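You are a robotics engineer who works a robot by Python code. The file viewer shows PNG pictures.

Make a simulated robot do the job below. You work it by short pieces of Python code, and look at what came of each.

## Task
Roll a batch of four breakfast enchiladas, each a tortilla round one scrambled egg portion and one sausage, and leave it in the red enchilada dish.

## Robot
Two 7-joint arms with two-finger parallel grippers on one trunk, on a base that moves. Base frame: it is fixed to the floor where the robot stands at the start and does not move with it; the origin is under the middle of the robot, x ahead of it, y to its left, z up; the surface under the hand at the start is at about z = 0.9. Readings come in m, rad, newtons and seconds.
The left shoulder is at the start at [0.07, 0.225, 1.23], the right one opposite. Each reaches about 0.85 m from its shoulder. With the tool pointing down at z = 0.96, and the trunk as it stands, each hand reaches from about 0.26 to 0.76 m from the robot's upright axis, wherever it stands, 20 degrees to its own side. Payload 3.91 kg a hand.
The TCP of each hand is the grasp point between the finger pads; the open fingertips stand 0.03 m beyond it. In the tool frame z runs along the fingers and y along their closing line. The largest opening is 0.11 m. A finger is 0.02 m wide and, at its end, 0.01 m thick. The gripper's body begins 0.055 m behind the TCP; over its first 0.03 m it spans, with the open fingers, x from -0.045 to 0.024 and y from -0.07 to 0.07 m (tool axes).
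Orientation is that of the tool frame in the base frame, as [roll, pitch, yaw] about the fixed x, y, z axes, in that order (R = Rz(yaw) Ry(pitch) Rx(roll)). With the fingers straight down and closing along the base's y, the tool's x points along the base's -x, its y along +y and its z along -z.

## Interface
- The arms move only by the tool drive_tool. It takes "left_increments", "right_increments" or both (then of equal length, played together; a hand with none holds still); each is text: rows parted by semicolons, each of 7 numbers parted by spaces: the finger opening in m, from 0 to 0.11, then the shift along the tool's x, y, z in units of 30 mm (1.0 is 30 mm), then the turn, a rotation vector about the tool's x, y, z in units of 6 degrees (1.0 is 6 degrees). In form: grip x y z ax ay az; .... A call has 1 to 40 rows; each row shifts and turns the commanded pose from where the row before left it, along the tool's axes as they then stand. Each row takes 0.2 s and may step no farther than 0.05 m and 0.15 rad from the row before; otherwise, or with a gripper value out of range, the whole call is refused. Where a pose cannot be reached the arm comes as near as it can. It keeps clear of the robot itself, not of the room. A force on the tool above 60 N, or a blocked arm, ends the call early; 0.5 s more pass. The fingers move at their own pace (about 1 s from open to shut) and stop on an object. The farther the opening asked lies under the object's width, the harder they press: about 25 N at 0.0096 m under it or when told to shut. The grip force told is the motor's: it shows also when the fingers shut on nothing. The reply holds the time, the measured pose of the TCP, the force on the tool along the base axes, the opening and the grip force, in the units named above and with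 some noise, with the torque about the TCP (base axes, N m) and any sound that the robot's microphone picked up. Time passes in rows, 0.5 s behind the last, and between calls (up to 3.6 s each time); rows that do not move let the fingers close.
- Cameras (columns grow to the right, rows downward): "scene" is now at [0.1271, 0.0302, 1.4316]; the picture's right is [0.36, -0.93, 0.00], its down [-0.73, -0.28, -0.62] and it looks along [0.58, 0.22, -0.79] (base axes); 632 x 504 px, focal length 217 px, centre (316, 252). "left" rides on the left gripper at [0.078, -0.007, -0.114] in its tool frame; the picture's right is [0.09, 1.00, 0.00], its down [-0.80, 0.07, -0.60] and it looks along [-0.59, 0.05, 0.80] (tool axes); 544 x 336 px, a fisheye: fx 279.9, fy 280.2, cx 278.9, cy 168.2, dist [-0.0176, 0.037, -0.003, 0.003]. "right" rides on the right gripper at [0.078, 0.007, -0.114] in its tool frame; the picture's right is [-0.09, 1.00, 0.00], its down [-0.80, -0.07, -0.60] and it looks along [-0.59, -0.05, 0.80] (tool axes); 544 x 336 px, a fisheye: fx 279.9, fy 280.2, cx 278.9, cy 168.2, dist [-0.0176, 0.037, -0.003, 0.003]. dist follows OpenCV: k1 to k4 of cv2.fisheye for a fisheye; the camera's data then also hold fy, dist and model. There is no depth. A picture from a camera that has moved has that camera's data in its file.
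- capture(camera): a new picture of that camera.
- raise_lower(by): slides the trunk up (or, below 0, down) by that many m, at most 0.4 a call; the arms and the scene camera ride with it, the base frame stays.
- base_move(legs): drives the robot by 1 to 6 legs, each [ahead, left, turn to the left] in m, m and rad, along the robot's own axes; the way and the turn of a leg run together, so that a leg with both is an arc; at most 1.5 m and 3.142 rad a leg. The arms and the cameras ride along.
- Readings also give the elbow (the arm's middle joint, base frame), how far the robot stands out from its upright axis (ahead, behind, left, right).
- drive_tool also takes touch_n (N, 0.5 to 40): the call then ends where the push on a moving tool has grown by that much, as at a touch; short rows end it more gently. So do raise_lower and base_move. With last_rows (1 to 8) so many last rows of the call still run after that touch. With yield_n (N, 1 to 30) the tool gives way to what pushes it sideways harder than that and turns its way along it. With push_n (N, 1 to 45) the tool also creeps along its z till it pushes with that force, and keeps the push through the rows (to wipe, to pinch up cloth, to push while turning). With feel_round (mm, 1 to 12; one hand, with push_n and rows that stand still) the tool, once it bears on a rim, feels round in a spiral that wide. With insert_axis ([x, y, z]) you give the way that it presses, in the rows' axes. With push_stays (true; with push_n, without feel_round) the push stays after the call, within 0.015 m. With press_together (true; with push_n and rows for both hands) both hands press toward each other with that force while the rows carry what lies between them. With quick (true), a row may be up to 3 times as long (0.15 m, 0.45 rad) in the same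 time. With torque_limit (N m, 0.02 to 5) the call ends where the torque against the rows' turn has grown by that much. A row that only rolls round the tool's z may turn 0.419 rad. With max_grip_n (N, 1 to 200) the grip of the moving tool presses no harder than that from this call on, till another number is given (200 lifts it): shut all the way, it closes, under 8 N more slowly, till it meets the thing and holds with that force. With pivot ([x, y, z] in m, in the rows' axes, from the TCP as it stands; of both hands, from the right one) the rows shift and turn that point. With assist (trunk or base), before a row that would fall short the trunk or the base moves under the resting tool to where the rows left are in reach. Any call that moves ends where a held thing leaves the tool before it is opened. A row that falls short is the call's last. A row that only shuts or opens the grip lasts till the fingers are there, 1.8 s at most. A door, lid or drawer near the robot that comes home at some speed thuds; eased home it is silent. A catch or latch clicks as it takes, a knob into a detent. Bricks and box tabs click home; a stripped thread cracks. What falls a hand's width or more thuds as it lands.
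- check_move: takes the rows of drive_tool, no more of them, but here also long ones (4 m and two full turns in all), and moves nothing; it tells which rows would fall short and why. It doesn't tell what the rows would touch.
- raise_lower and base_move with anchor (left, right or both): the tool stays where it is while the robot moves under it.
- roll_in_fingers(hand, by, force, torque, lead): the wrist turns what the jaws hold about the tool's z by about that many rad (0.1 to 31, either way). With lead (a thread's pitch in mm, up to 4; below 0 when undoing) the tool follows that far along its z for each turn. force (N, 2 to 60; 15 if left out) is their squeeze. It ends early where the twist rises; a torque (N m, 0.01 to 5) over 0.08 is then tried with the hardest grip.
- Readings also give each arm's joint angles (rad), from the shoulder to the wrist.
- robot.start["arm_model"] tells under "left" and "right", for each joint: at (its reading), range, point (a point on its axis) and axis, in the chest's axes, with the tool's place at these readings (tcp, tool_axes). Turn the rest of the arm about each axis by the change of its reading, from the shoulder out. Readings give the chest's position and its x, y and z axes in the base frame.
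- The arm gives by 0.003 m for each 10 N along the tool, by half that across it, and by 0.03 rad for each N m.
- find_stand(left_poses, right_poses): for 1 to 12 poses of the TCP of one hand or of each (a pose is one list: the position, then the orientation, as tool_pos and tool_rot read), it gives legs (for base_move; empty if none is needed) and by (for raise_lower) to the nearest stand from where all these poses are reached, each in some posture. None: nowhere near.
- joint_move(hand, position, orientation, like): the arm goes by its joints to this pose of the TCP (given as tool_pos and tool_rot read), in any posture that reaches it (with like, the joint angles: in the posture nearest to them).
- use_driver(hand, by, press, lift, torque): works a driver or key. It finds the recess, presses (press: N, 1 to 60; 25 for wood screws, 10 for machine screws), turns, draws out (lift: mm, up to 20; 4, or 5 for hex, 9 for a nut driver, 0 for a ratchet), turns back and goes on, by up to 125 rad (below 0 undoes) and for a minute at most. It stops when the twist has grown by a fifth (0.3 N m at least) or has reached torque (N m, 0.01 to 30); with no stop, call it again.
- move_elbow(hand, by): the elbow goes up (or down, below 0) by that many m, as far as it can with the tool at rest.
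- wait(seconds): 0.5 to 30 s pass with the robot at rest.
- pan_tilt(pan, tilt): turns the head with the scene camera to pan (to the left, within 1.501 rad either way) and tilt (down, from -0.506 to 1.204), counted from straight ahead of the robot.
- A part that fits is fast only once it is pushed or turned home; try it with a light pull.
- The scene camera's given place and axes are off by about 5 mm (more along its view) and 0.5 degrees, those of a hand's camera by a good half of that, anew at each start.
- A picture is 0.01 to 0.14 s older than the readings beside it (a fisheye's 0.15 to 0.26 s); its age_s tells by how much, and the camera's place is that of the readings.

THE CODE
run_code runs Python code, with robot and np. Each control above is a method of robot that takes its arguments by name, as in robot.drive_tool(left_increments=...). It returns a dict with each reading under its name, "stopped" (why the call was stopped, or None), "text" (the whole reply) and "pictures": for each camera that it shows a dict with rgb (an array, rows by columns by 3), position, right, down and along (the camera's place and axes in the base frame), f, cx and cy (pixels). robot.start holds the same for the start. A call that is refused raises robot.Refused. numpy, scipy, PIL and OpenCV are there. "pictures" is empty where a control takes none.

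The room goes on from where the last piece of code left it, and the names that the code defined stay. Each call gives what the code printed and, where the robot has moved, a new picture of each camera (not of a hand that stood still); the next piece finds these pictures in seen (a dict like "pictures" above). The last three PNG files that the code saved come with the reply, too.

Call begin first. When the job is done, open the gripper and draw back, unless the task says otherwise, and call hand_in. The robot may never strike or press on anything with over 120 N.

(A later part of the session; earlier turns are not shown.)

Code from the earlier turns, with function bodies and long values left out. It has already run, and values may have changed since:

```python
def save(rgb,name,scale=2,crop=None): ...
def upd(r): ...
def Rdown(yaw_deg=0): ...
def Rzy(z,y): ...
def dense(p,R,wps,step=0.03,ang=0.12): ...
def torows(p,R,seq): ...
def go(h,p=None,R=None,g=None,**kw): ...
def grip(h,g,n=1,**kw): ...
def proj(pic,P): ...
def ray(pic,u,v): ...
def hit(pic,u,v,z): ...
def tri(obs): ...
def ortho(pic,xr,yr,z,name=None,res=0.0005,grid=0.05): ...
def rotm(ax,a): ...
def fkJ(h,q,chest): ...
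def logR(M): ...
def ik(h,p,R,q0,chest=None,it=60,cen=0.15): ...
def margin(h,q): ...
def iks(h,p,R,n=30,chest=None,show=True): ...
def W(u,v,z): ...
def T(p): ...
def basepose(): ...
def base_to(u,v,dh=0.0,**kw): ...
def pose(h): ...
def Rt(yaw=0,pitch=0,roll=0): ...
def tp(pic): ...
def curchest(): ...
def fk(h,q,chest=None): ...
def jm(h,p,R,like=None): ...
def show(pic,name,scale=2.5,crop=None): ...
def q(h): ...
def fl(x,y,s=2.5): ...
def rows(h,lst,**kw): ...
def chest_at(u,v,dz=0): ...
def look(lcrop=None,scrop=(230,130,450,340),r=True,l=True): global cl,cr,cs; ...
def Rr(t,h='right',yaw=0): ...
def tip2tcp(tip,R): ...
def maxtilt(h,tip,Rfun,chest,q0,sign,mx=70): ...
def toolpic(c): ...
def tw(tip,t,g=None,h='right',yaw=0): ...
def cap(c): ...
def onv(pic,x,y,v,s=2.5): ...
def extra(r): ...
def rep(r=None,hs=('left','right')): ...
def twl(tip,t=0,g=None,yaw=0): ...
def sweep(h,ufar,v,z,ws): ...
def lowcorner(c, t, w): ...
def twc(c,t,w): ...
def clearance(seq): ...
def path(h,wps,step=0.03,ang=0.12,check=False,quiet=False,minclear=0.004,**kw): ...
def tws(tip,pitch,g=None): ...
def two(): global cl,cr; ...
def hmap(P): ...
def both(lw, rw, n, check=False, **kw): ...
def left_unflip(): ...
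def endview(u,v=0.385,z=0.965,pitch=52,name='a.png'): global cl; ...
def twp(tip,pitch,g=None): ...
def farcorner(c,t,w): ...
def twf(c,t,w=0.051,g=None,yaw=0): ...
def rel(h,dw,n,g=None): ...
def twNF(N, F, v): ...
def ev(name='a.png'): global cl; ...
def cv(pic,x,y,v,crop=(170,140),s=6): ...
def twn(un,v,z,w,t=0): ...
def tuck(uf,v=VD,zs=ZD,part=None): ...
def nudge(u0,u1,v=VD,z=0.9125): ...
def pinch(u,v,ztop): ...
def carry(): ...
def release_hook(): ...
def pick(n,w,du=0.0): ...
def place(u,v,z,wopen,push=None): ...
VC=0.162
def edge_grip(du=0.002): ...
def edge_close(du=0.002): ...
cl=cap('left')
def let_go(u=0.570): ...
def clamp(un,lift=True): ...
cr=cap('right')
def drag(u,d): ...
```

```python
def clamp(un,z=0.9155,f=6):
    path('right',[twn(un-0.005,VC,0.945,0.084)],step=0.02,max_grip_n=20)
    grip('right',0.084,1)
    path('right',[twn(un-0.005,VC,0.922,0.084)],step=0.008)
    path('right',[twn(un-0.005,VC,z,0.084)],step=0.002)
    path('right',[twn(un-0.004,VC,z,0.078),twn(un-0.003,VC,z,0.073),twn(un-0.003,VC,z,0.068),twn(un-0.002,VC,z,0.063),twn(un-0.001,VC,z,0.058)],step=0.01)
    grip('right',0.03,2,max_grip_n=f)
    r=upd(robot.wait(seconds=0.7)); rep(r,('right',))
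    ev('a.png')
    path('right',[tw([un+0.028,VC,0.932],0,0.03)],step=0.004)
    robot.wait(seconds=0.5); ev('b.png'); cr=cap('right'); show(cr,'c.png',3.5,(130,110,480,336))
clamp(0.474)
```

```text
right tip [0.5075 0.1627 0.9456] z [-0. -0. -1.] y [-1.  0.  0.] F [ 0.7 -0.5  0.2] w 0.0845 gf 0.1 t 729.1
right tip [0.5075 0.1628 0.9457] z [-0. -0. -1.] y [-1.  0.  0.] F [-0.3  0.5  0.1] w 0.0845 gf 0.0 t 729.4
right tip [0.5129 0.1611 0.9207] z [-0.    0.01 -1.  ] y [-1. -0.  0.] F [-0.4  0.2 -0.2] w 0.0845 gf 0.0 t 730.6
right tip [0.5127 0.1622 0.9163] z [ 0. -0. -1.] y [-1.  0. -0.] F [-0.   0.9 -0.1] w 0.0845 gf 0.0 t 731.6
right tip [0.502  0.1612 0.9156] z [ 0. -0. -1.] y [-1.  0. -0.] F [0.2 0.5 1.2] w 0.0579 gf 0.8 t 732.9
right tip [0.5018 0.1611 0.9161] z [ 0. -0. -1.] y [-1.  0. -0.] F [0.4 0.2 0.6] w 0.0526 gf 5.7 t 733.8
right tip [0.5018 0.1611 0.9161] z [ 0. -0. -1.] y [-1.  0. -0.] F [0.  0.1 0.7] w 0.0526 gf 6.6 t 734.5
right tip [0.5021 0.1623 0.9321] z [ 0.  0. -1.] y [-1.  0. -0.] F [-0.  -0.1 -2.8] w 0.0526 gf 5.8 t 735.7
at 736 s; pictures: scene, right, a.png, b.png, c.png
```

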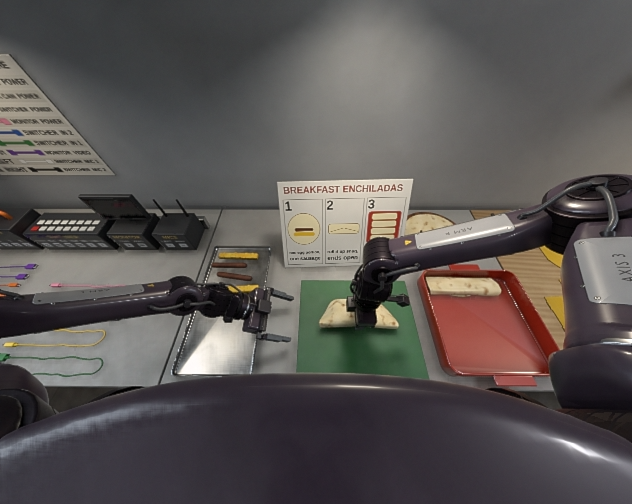

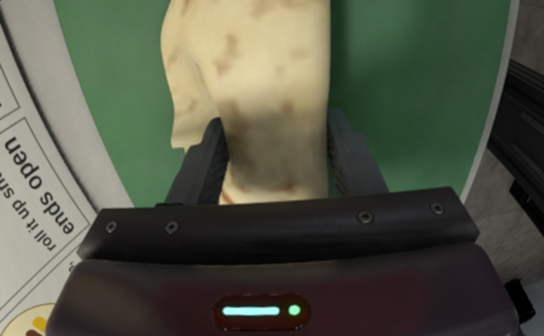

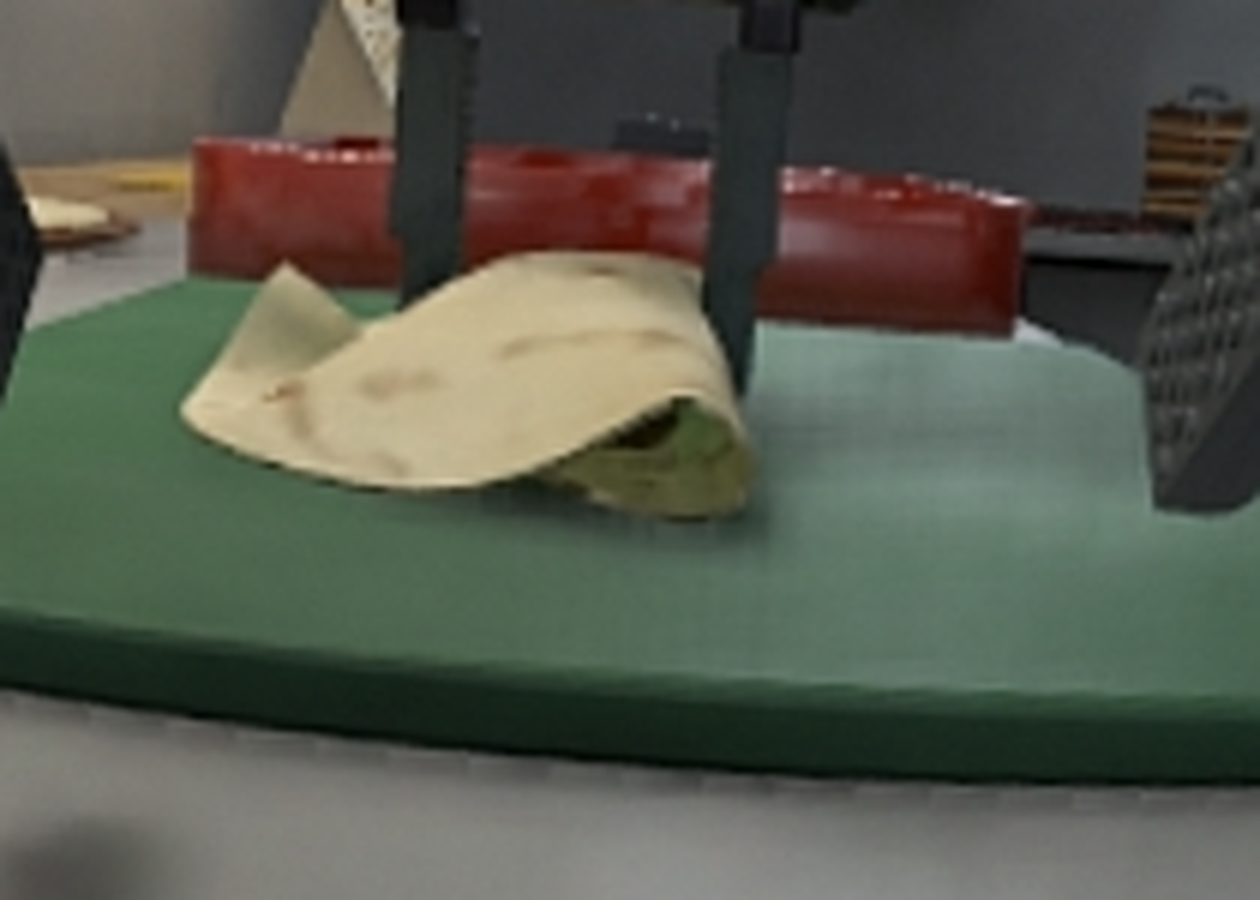

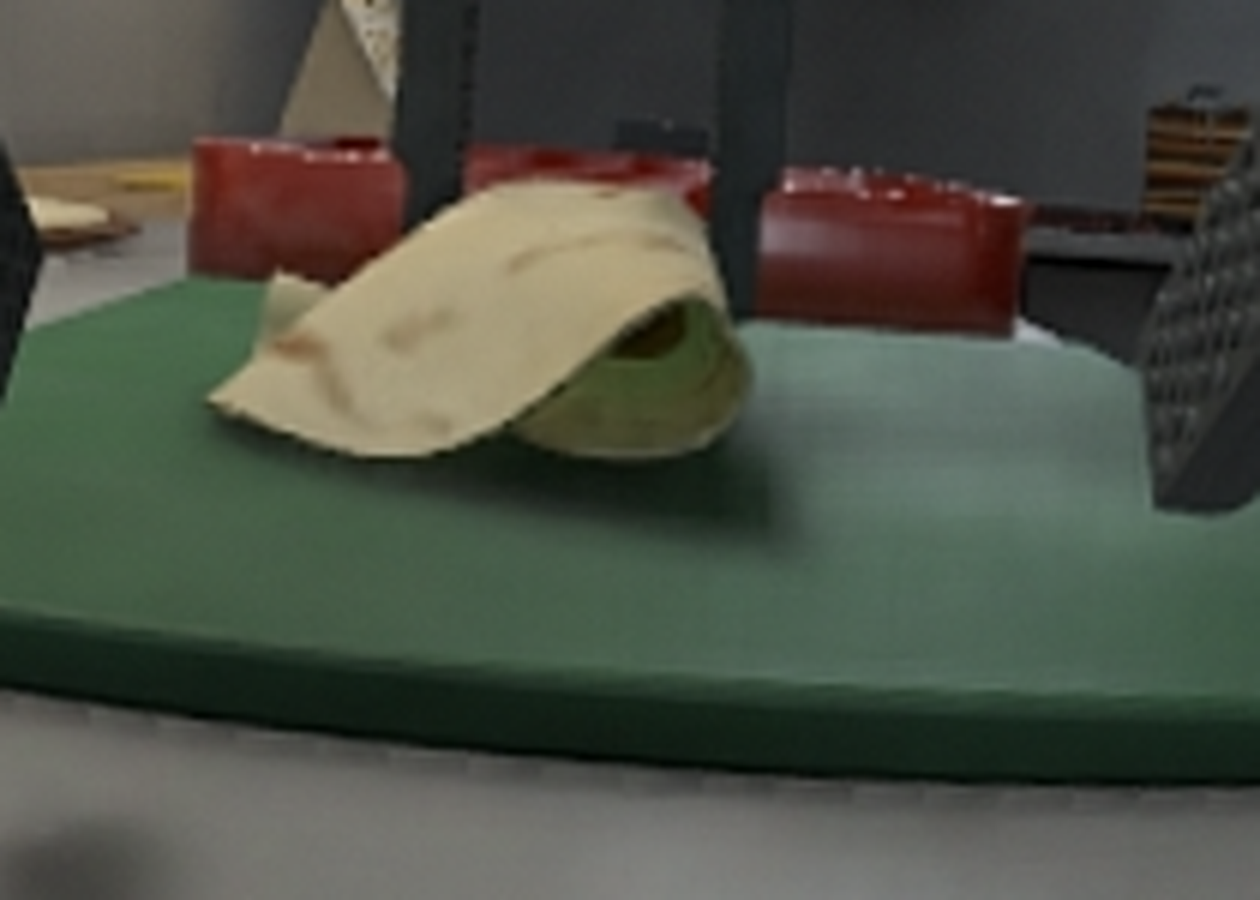

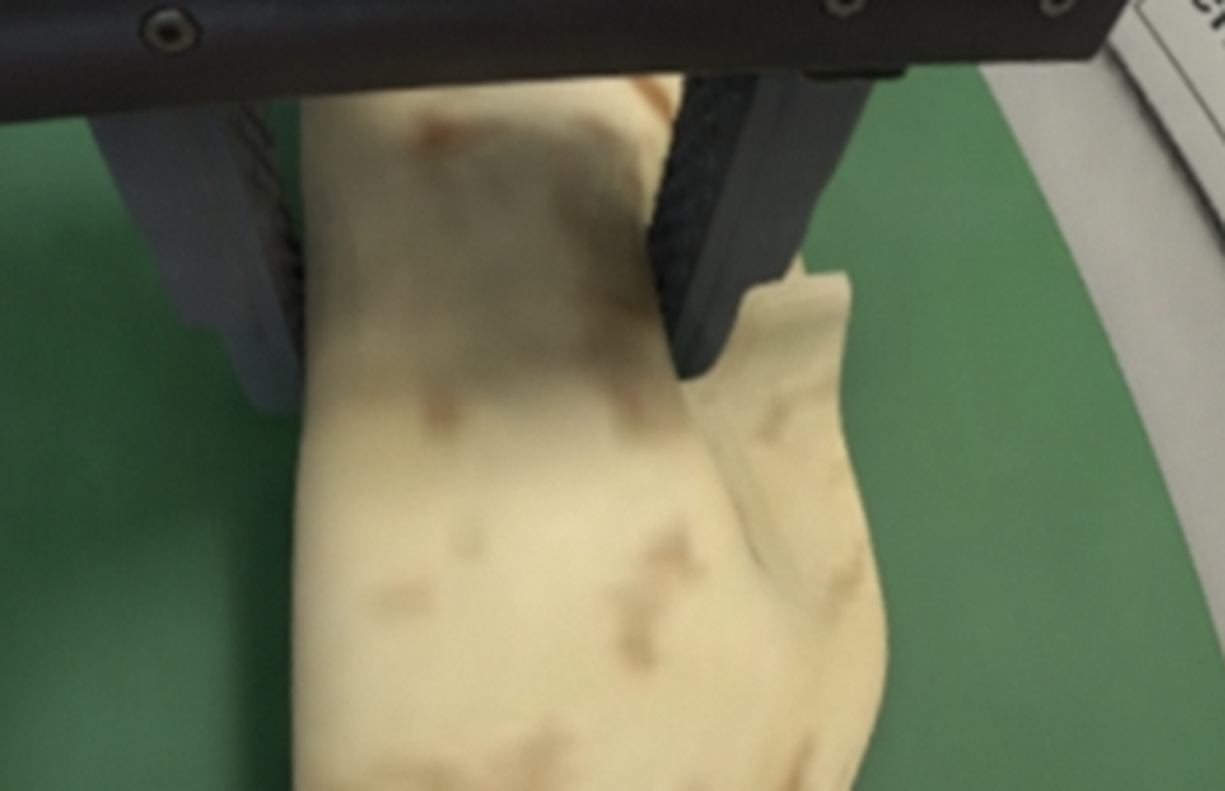

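```python
path('right',[tw([0.502,VC,0.985],0,0.03)],step=0.01)
endview(0.505,0.40,0.975,52,'x.png'); show(cl,'b.png',6,(170,110,380,260))
rep(hs=('right',))
```

```text
right tip [0.5012 0.1621 0.9846] z [-0.01 -0.   -1.  ] y [-1.    0.    0.01] F [-0.4  0.6 -1.3] w 0.0526 gf 6.2 t 737.9
left tip [0.5053 0.3761 0.9566] z [ 0.   -0.79 -0.62] y [1. 0. 0.] F [0.1 0.1 0. ] w 0.1098 gf 0.2 t 738.6
right tip [0.5015 0.1623 0.9844] z [-0.01 -0.   -1.  ] y [-1.    0.    0.01] F [0.  0.1 0.7] w 0.0526 gf 5.9 t 738.6
at 739 s; pictures: scene, right, left, x.png, b.png
```

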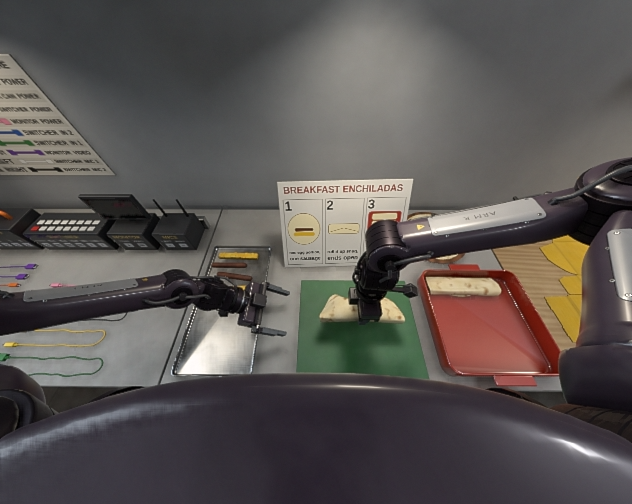

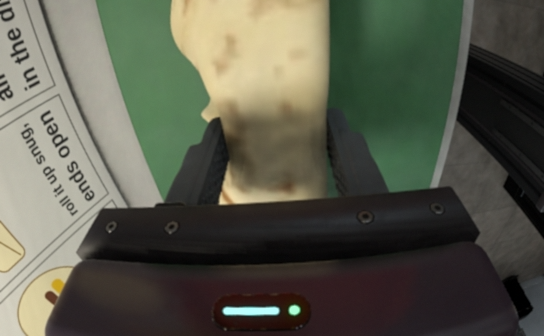

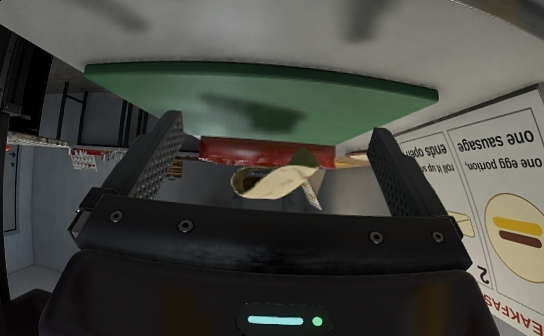

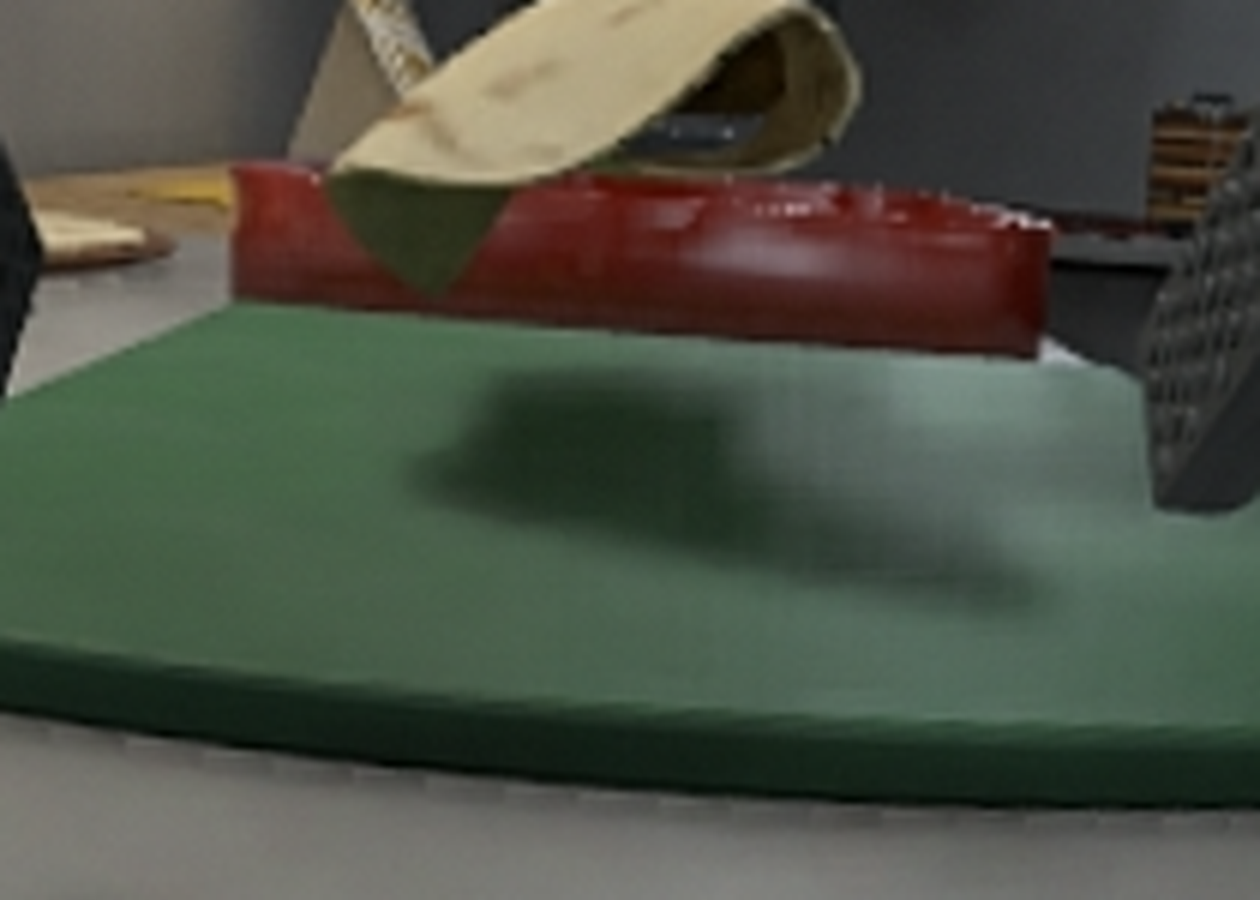

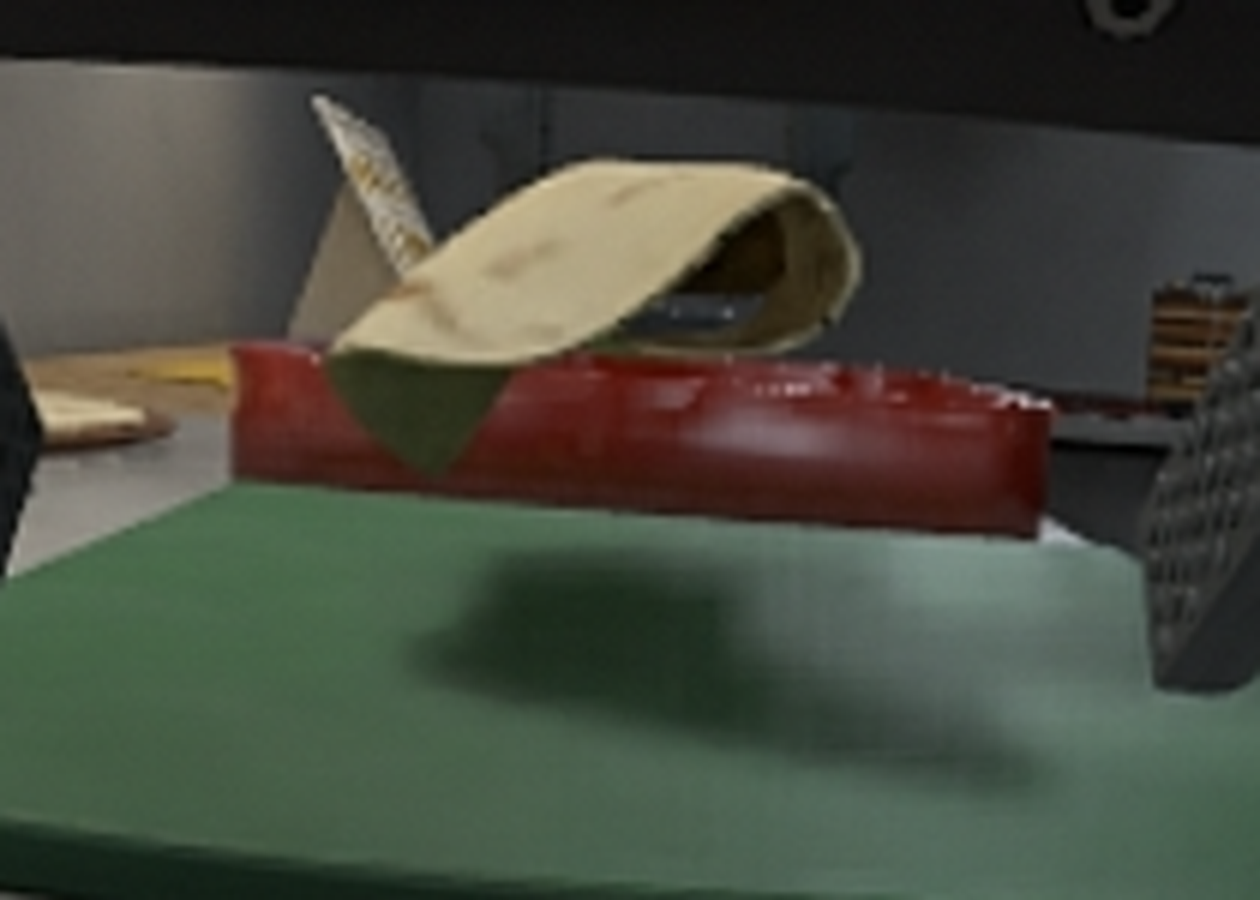

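```python
def tf(P,v=None,du=0,dz=0): return [twf([a+du,VC if v is None else v,b+dz],t,w=0.0525,g=0.03) for a,b,t in P]
path('right',tf([(0.48,0.985,25),(0.46,0.972,42)]),step=0.015)
path('right',tf([(0.462,0.957,42),(0.476,0.946,42)]),step=0.005)
robot.wait(seconds=0.5); cl=cap('left'); show(cl,'a.png',6,(190,120,400,270))
path('right',tf([(0.496,0.935,38),(0.516,0.927,28)]),step=0.006)
robot.wait(seconds=0.5); cl=cap('left'); show(cl,'b.png',6,(190,120,400,270))
```

```text
right tip [0.439  0.1625 0.9904] z [-0.67  0.   -0.75] y [-0.75 -0.    0.67] F [-0.1  0.6 -1.7] w 0.0527 gf 5.9 t 741.2
right tip [0.4569 0.163  0.9636] z [-0.67 -0.   -0.75] y [-0.75 -0.    0.67] F [ 0.1 -0.2 -1.2] w 0.0527 gf 5.7 t 743.5
right tip [0.494  0.1606 0.9381] z [-0.47 -0.   -0.88] y [-0.88 -0.    0.47] F [-0.1  0.3 -2.1] w 0.0527 gf 5.7 t 746.0
at 747 s; pictures: scene, right, a.png, b.png
```

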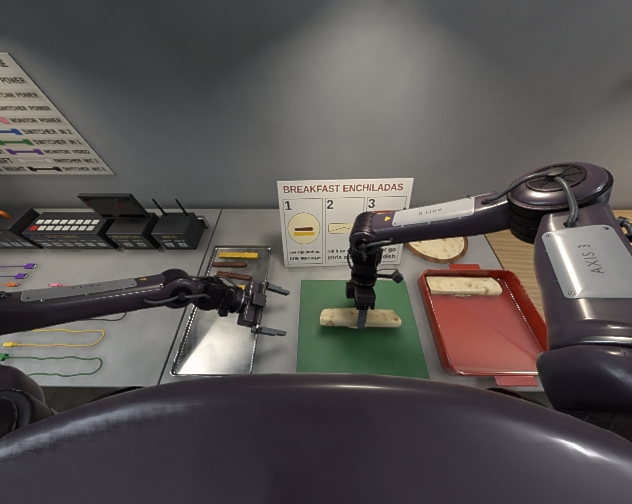

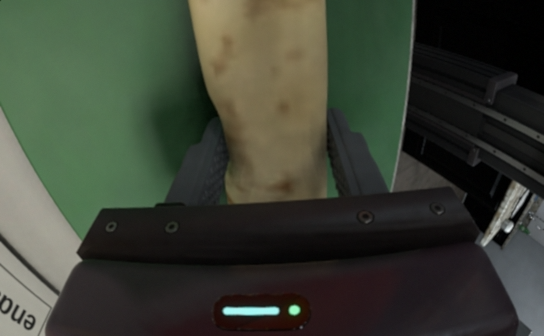

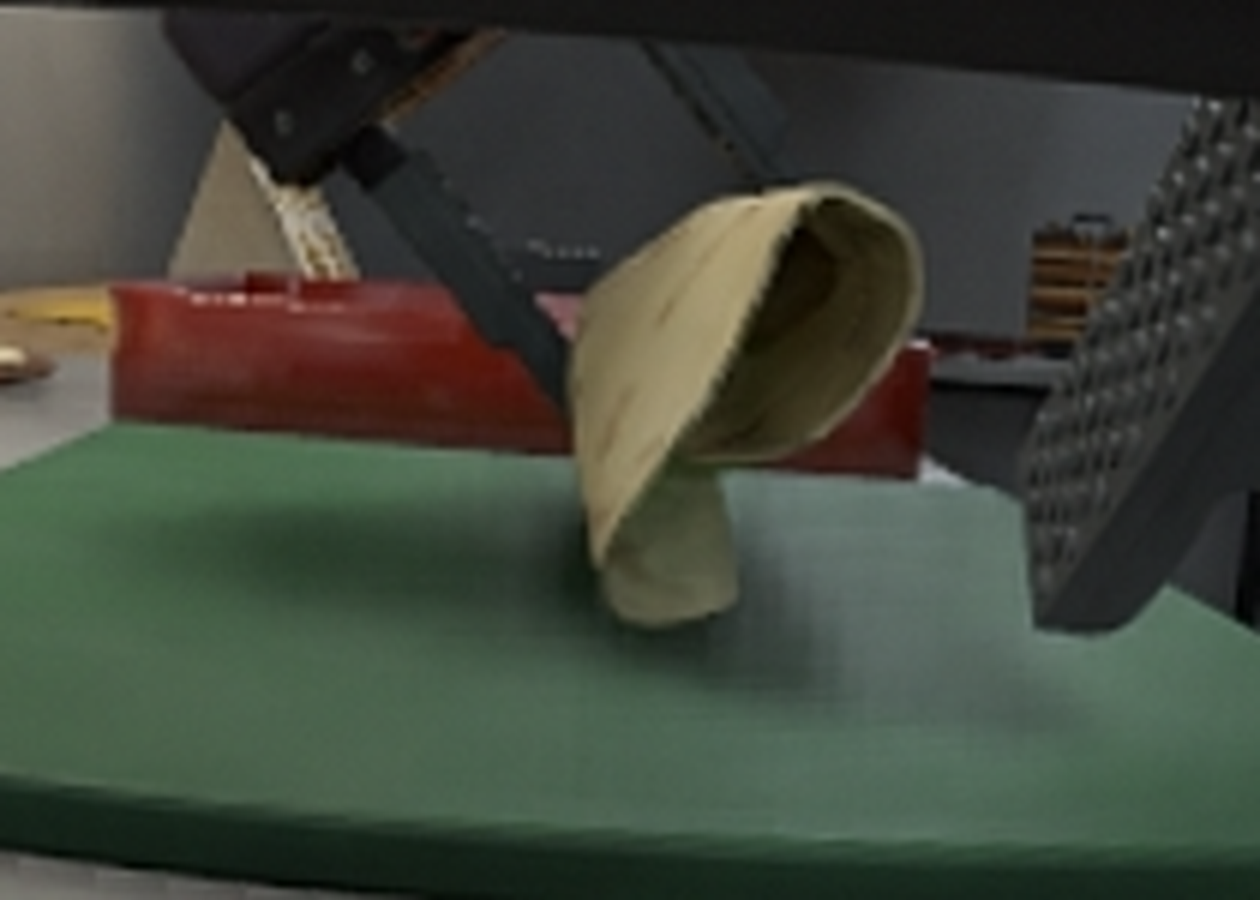

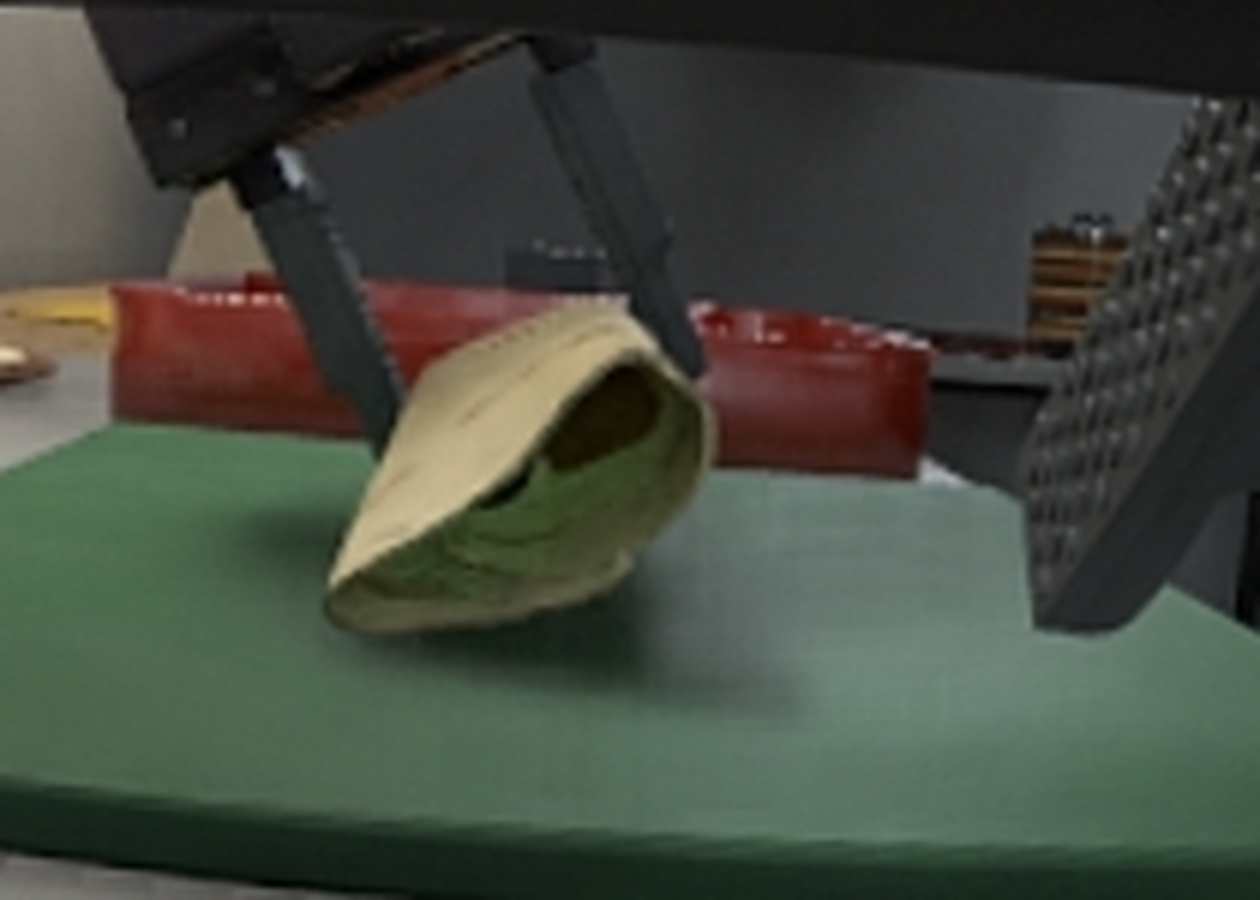

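```python
path('right',tf([(0.536,0.922,15),(0.552,0.9195,3),(0.558,0.919,0)]),step=0.006)
robot.wait(seconds=0.5); cl=cap('left'); show(cl,'b.png',6,(170,130,380,280))
cr=cap('right'); ortho(cr,(0.44,0.64),(0.03,0.30),0.925,'c.png',res=0.0003,grid=0.01)
cs=cap('scene'); ortho(cs,(0.44,0.70),(-0.35,0.32),0.925,'a.png',res=0.0005,grid=0.02)
```

```text
right tip [0.5309 0.1618 0.9196] z [-0.  0. -1.] y [-1.    0.01  0.  ] F [-0.2  0.6 -0.2] w 0.0528 gf 6.2 t 748.3
at 749 s; pictures: scene, right, b.png, c.png, a.png
```

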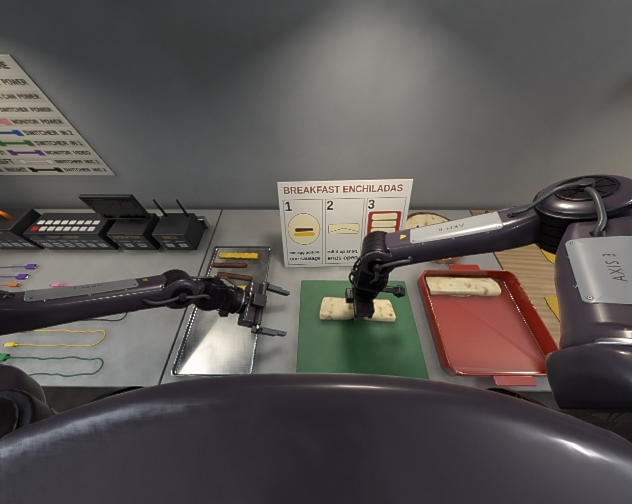

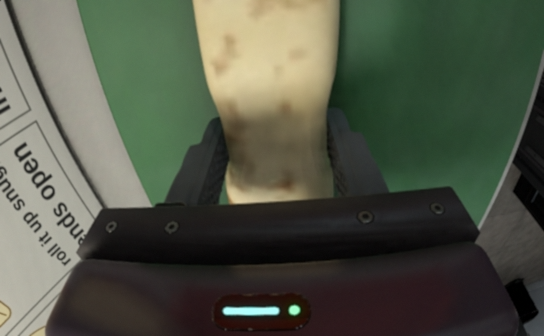

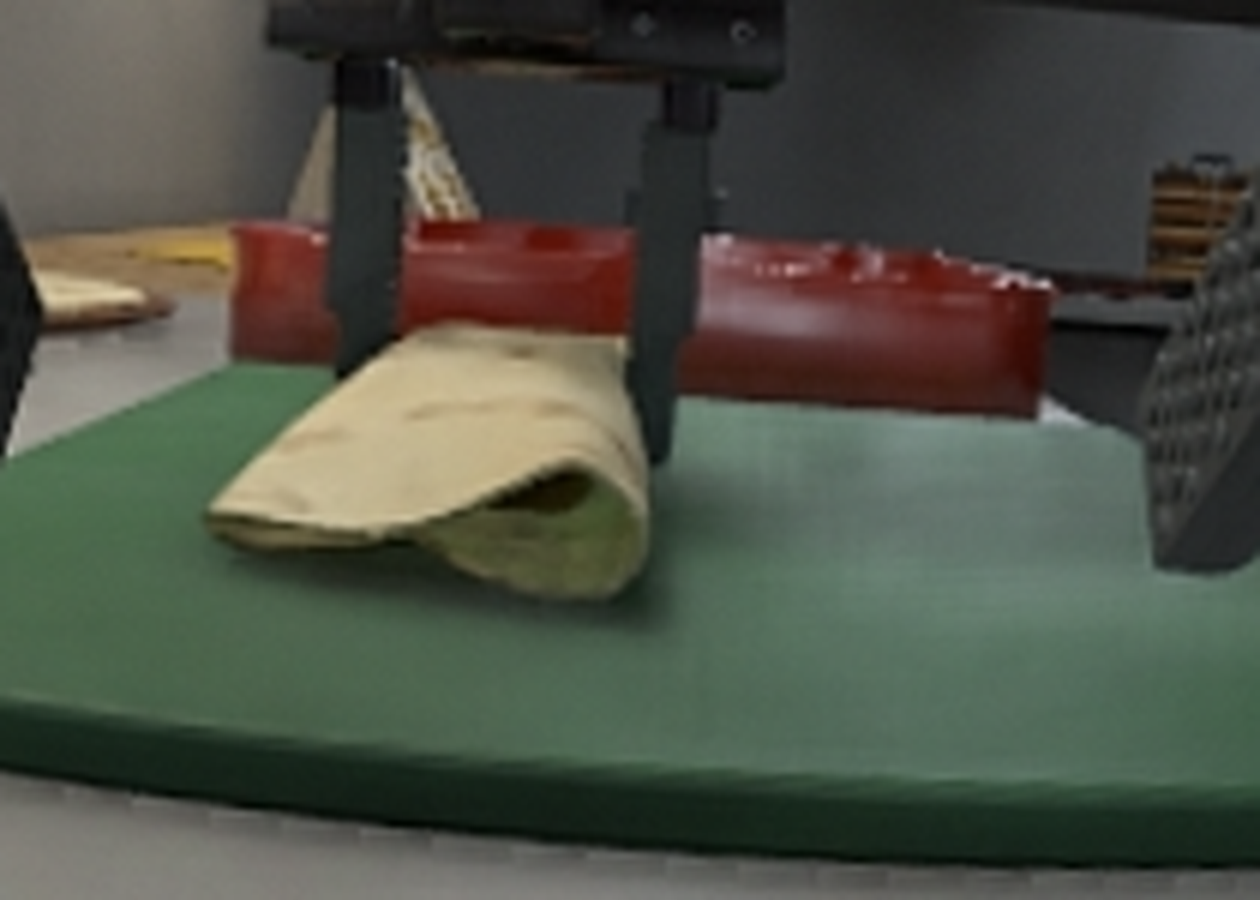

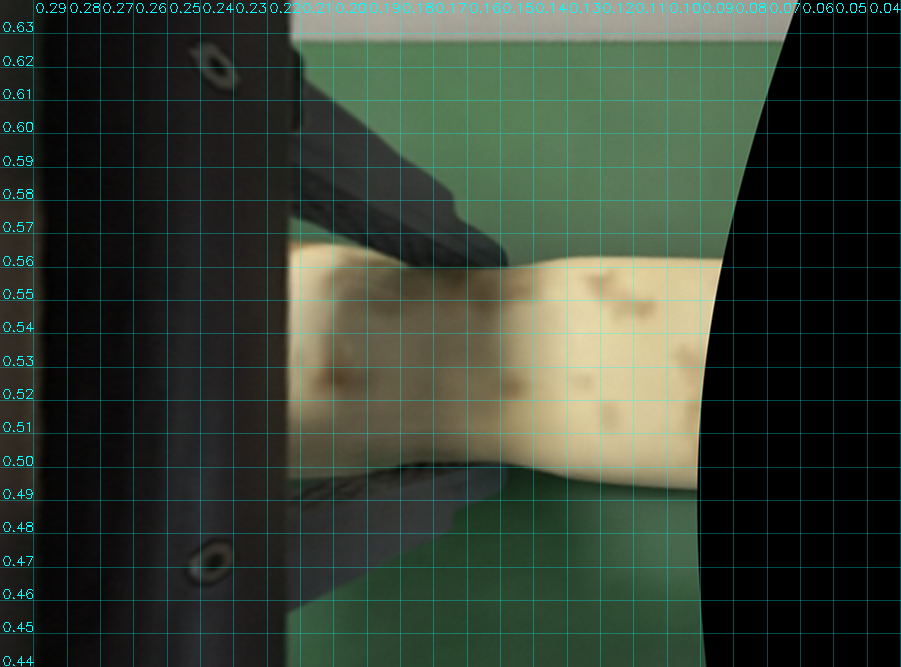

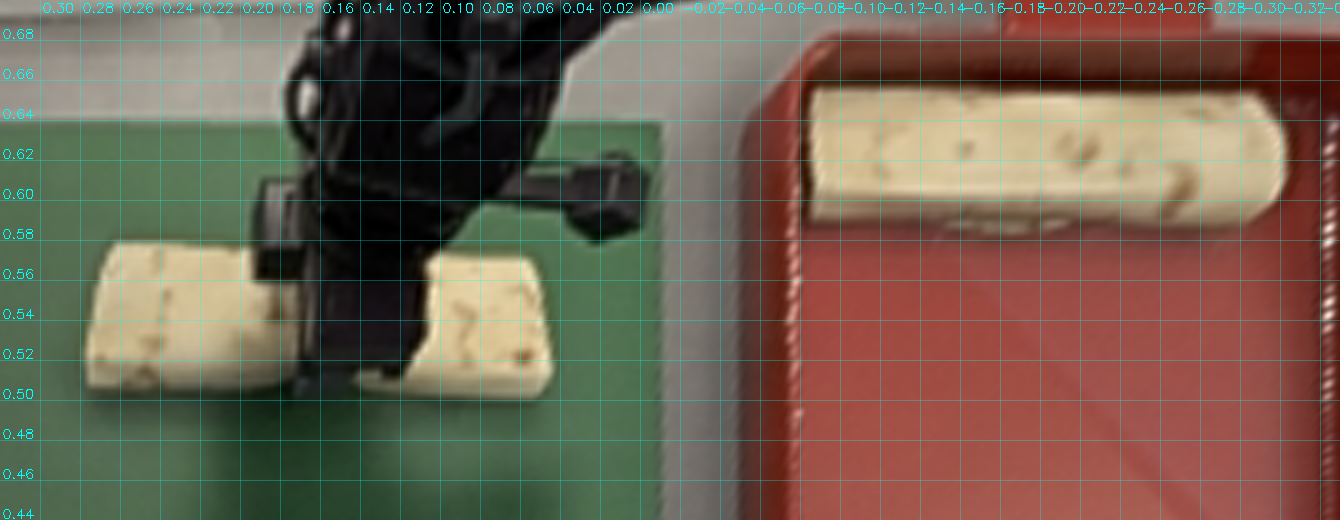

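```python
path('right',tf([(0.55,0.935,0),(0.53,0.98,0)]),step=0.01)
robot.wait(seconds=0.5); cl=cap('left'); show(cl,'b.png',6,(170,110,380,260))
```

```text
right tip [0.5032 0.1615 0.9792] z [ 0.01  0.   -1.  ] y [-1.   -0.   -0.01] F [ 0.2 -0.4 -2.2] w 0.0528 gf 5.7 t 750.6
at 752 s; pictures: scene, right, b.png
```

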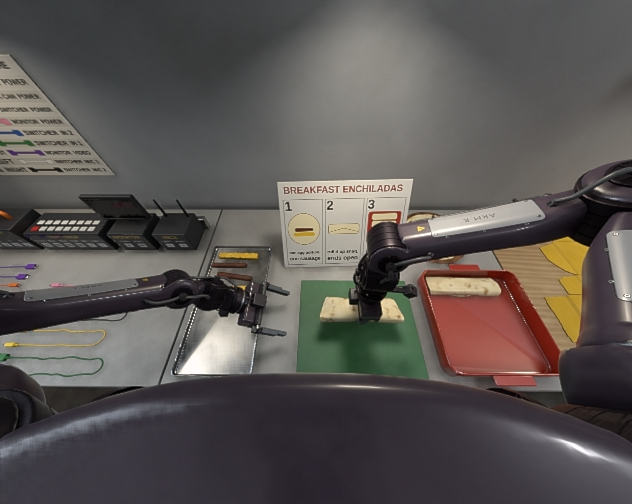

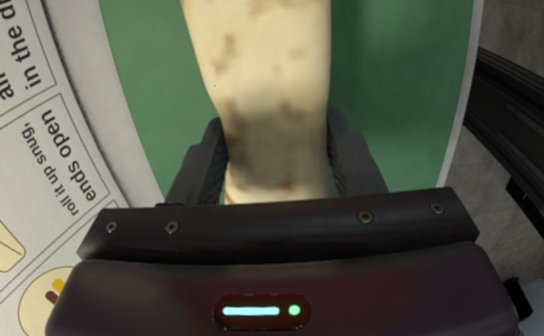

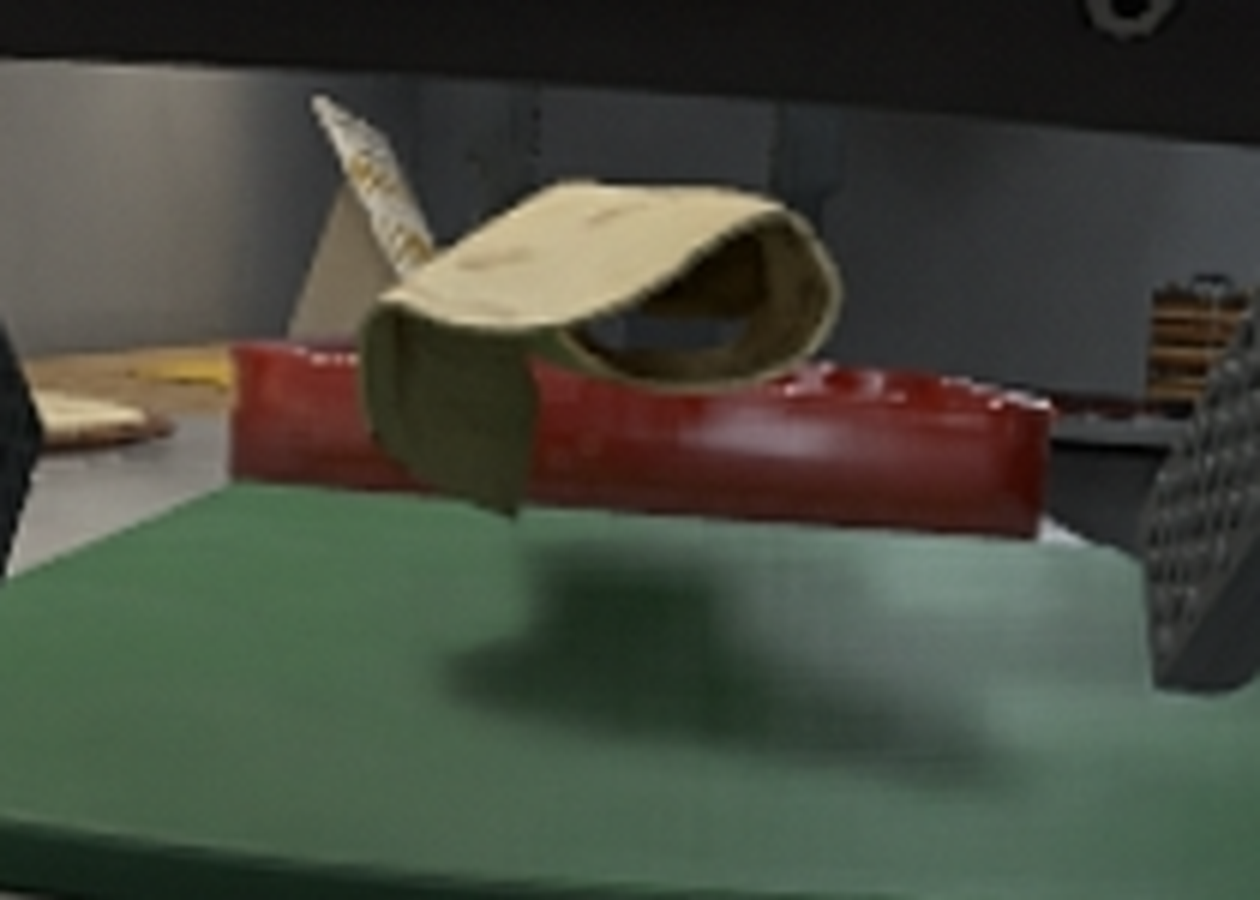

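```python
path('right',tf([(0.535,0.972,-15),(0.527,0.957,-18),(0.50,0.941,-14),(0.478,0.930,-3)]),step=0.006)
robot.wait(seconds=0.5); cl=cap('left'); show(cl,'a.png',6,(190,130,400,280))
path('right',tf([(0.488,0.922,0),(0.505,0.918,0),(0.525,0.917,0)]),step=0.005)
u=0.499
path('right',[tw([u,VC,0.917],0,0.060),tw([u,VC,0.917],0,0.066),tw([u,VC,0.917],0,0.066),tw([u,VC,0.93],0,0.07),tw([u+0.01,VC,0.978],0,0.085)],step=0.012,max_grip_n=20)
endview(0.50,0.385,0.965,52,'b.png')
cr=cap('right'); ortho(cr,(0.42,0.62),(0.03,0.30),0.92,'c.png',res=0.0003,grid=0.01)
```

```text
right tip [0.4519 0.1612 0.9298] z [ 0.05 -0.   -1.  ] y [-1.   -0.   -0.05] F [ 0.2 -0.1 -1.4] w 0.0528 gf 5.4 t 755.2
right tip [0.4984 0.163  0.9165] z [ 0.  0. -1.] y [-1. -0. -0.] F [-0.3 -0.   2.2] w 0.0529 gf 6.0 t 758.6
right tip [0.5103 0.1614 0.9781] z [-0.   -0.01 -1.  ] y [-1. -0.  0.] F [-0.5 -0.4 -1. ] w 0.0846 gf 0.1 t 761.2
left tip [0.5012 0.3622 0.9485] z [-0.   -0.79 -0.62] y [ 1.   -0.01  0.  ] F [ 0.1  0.6 -0.5] w 0.1098 gf 0.0 t 762.4
at 763 s; pictures: scene, right, left, a.png, b.png, c.png
```

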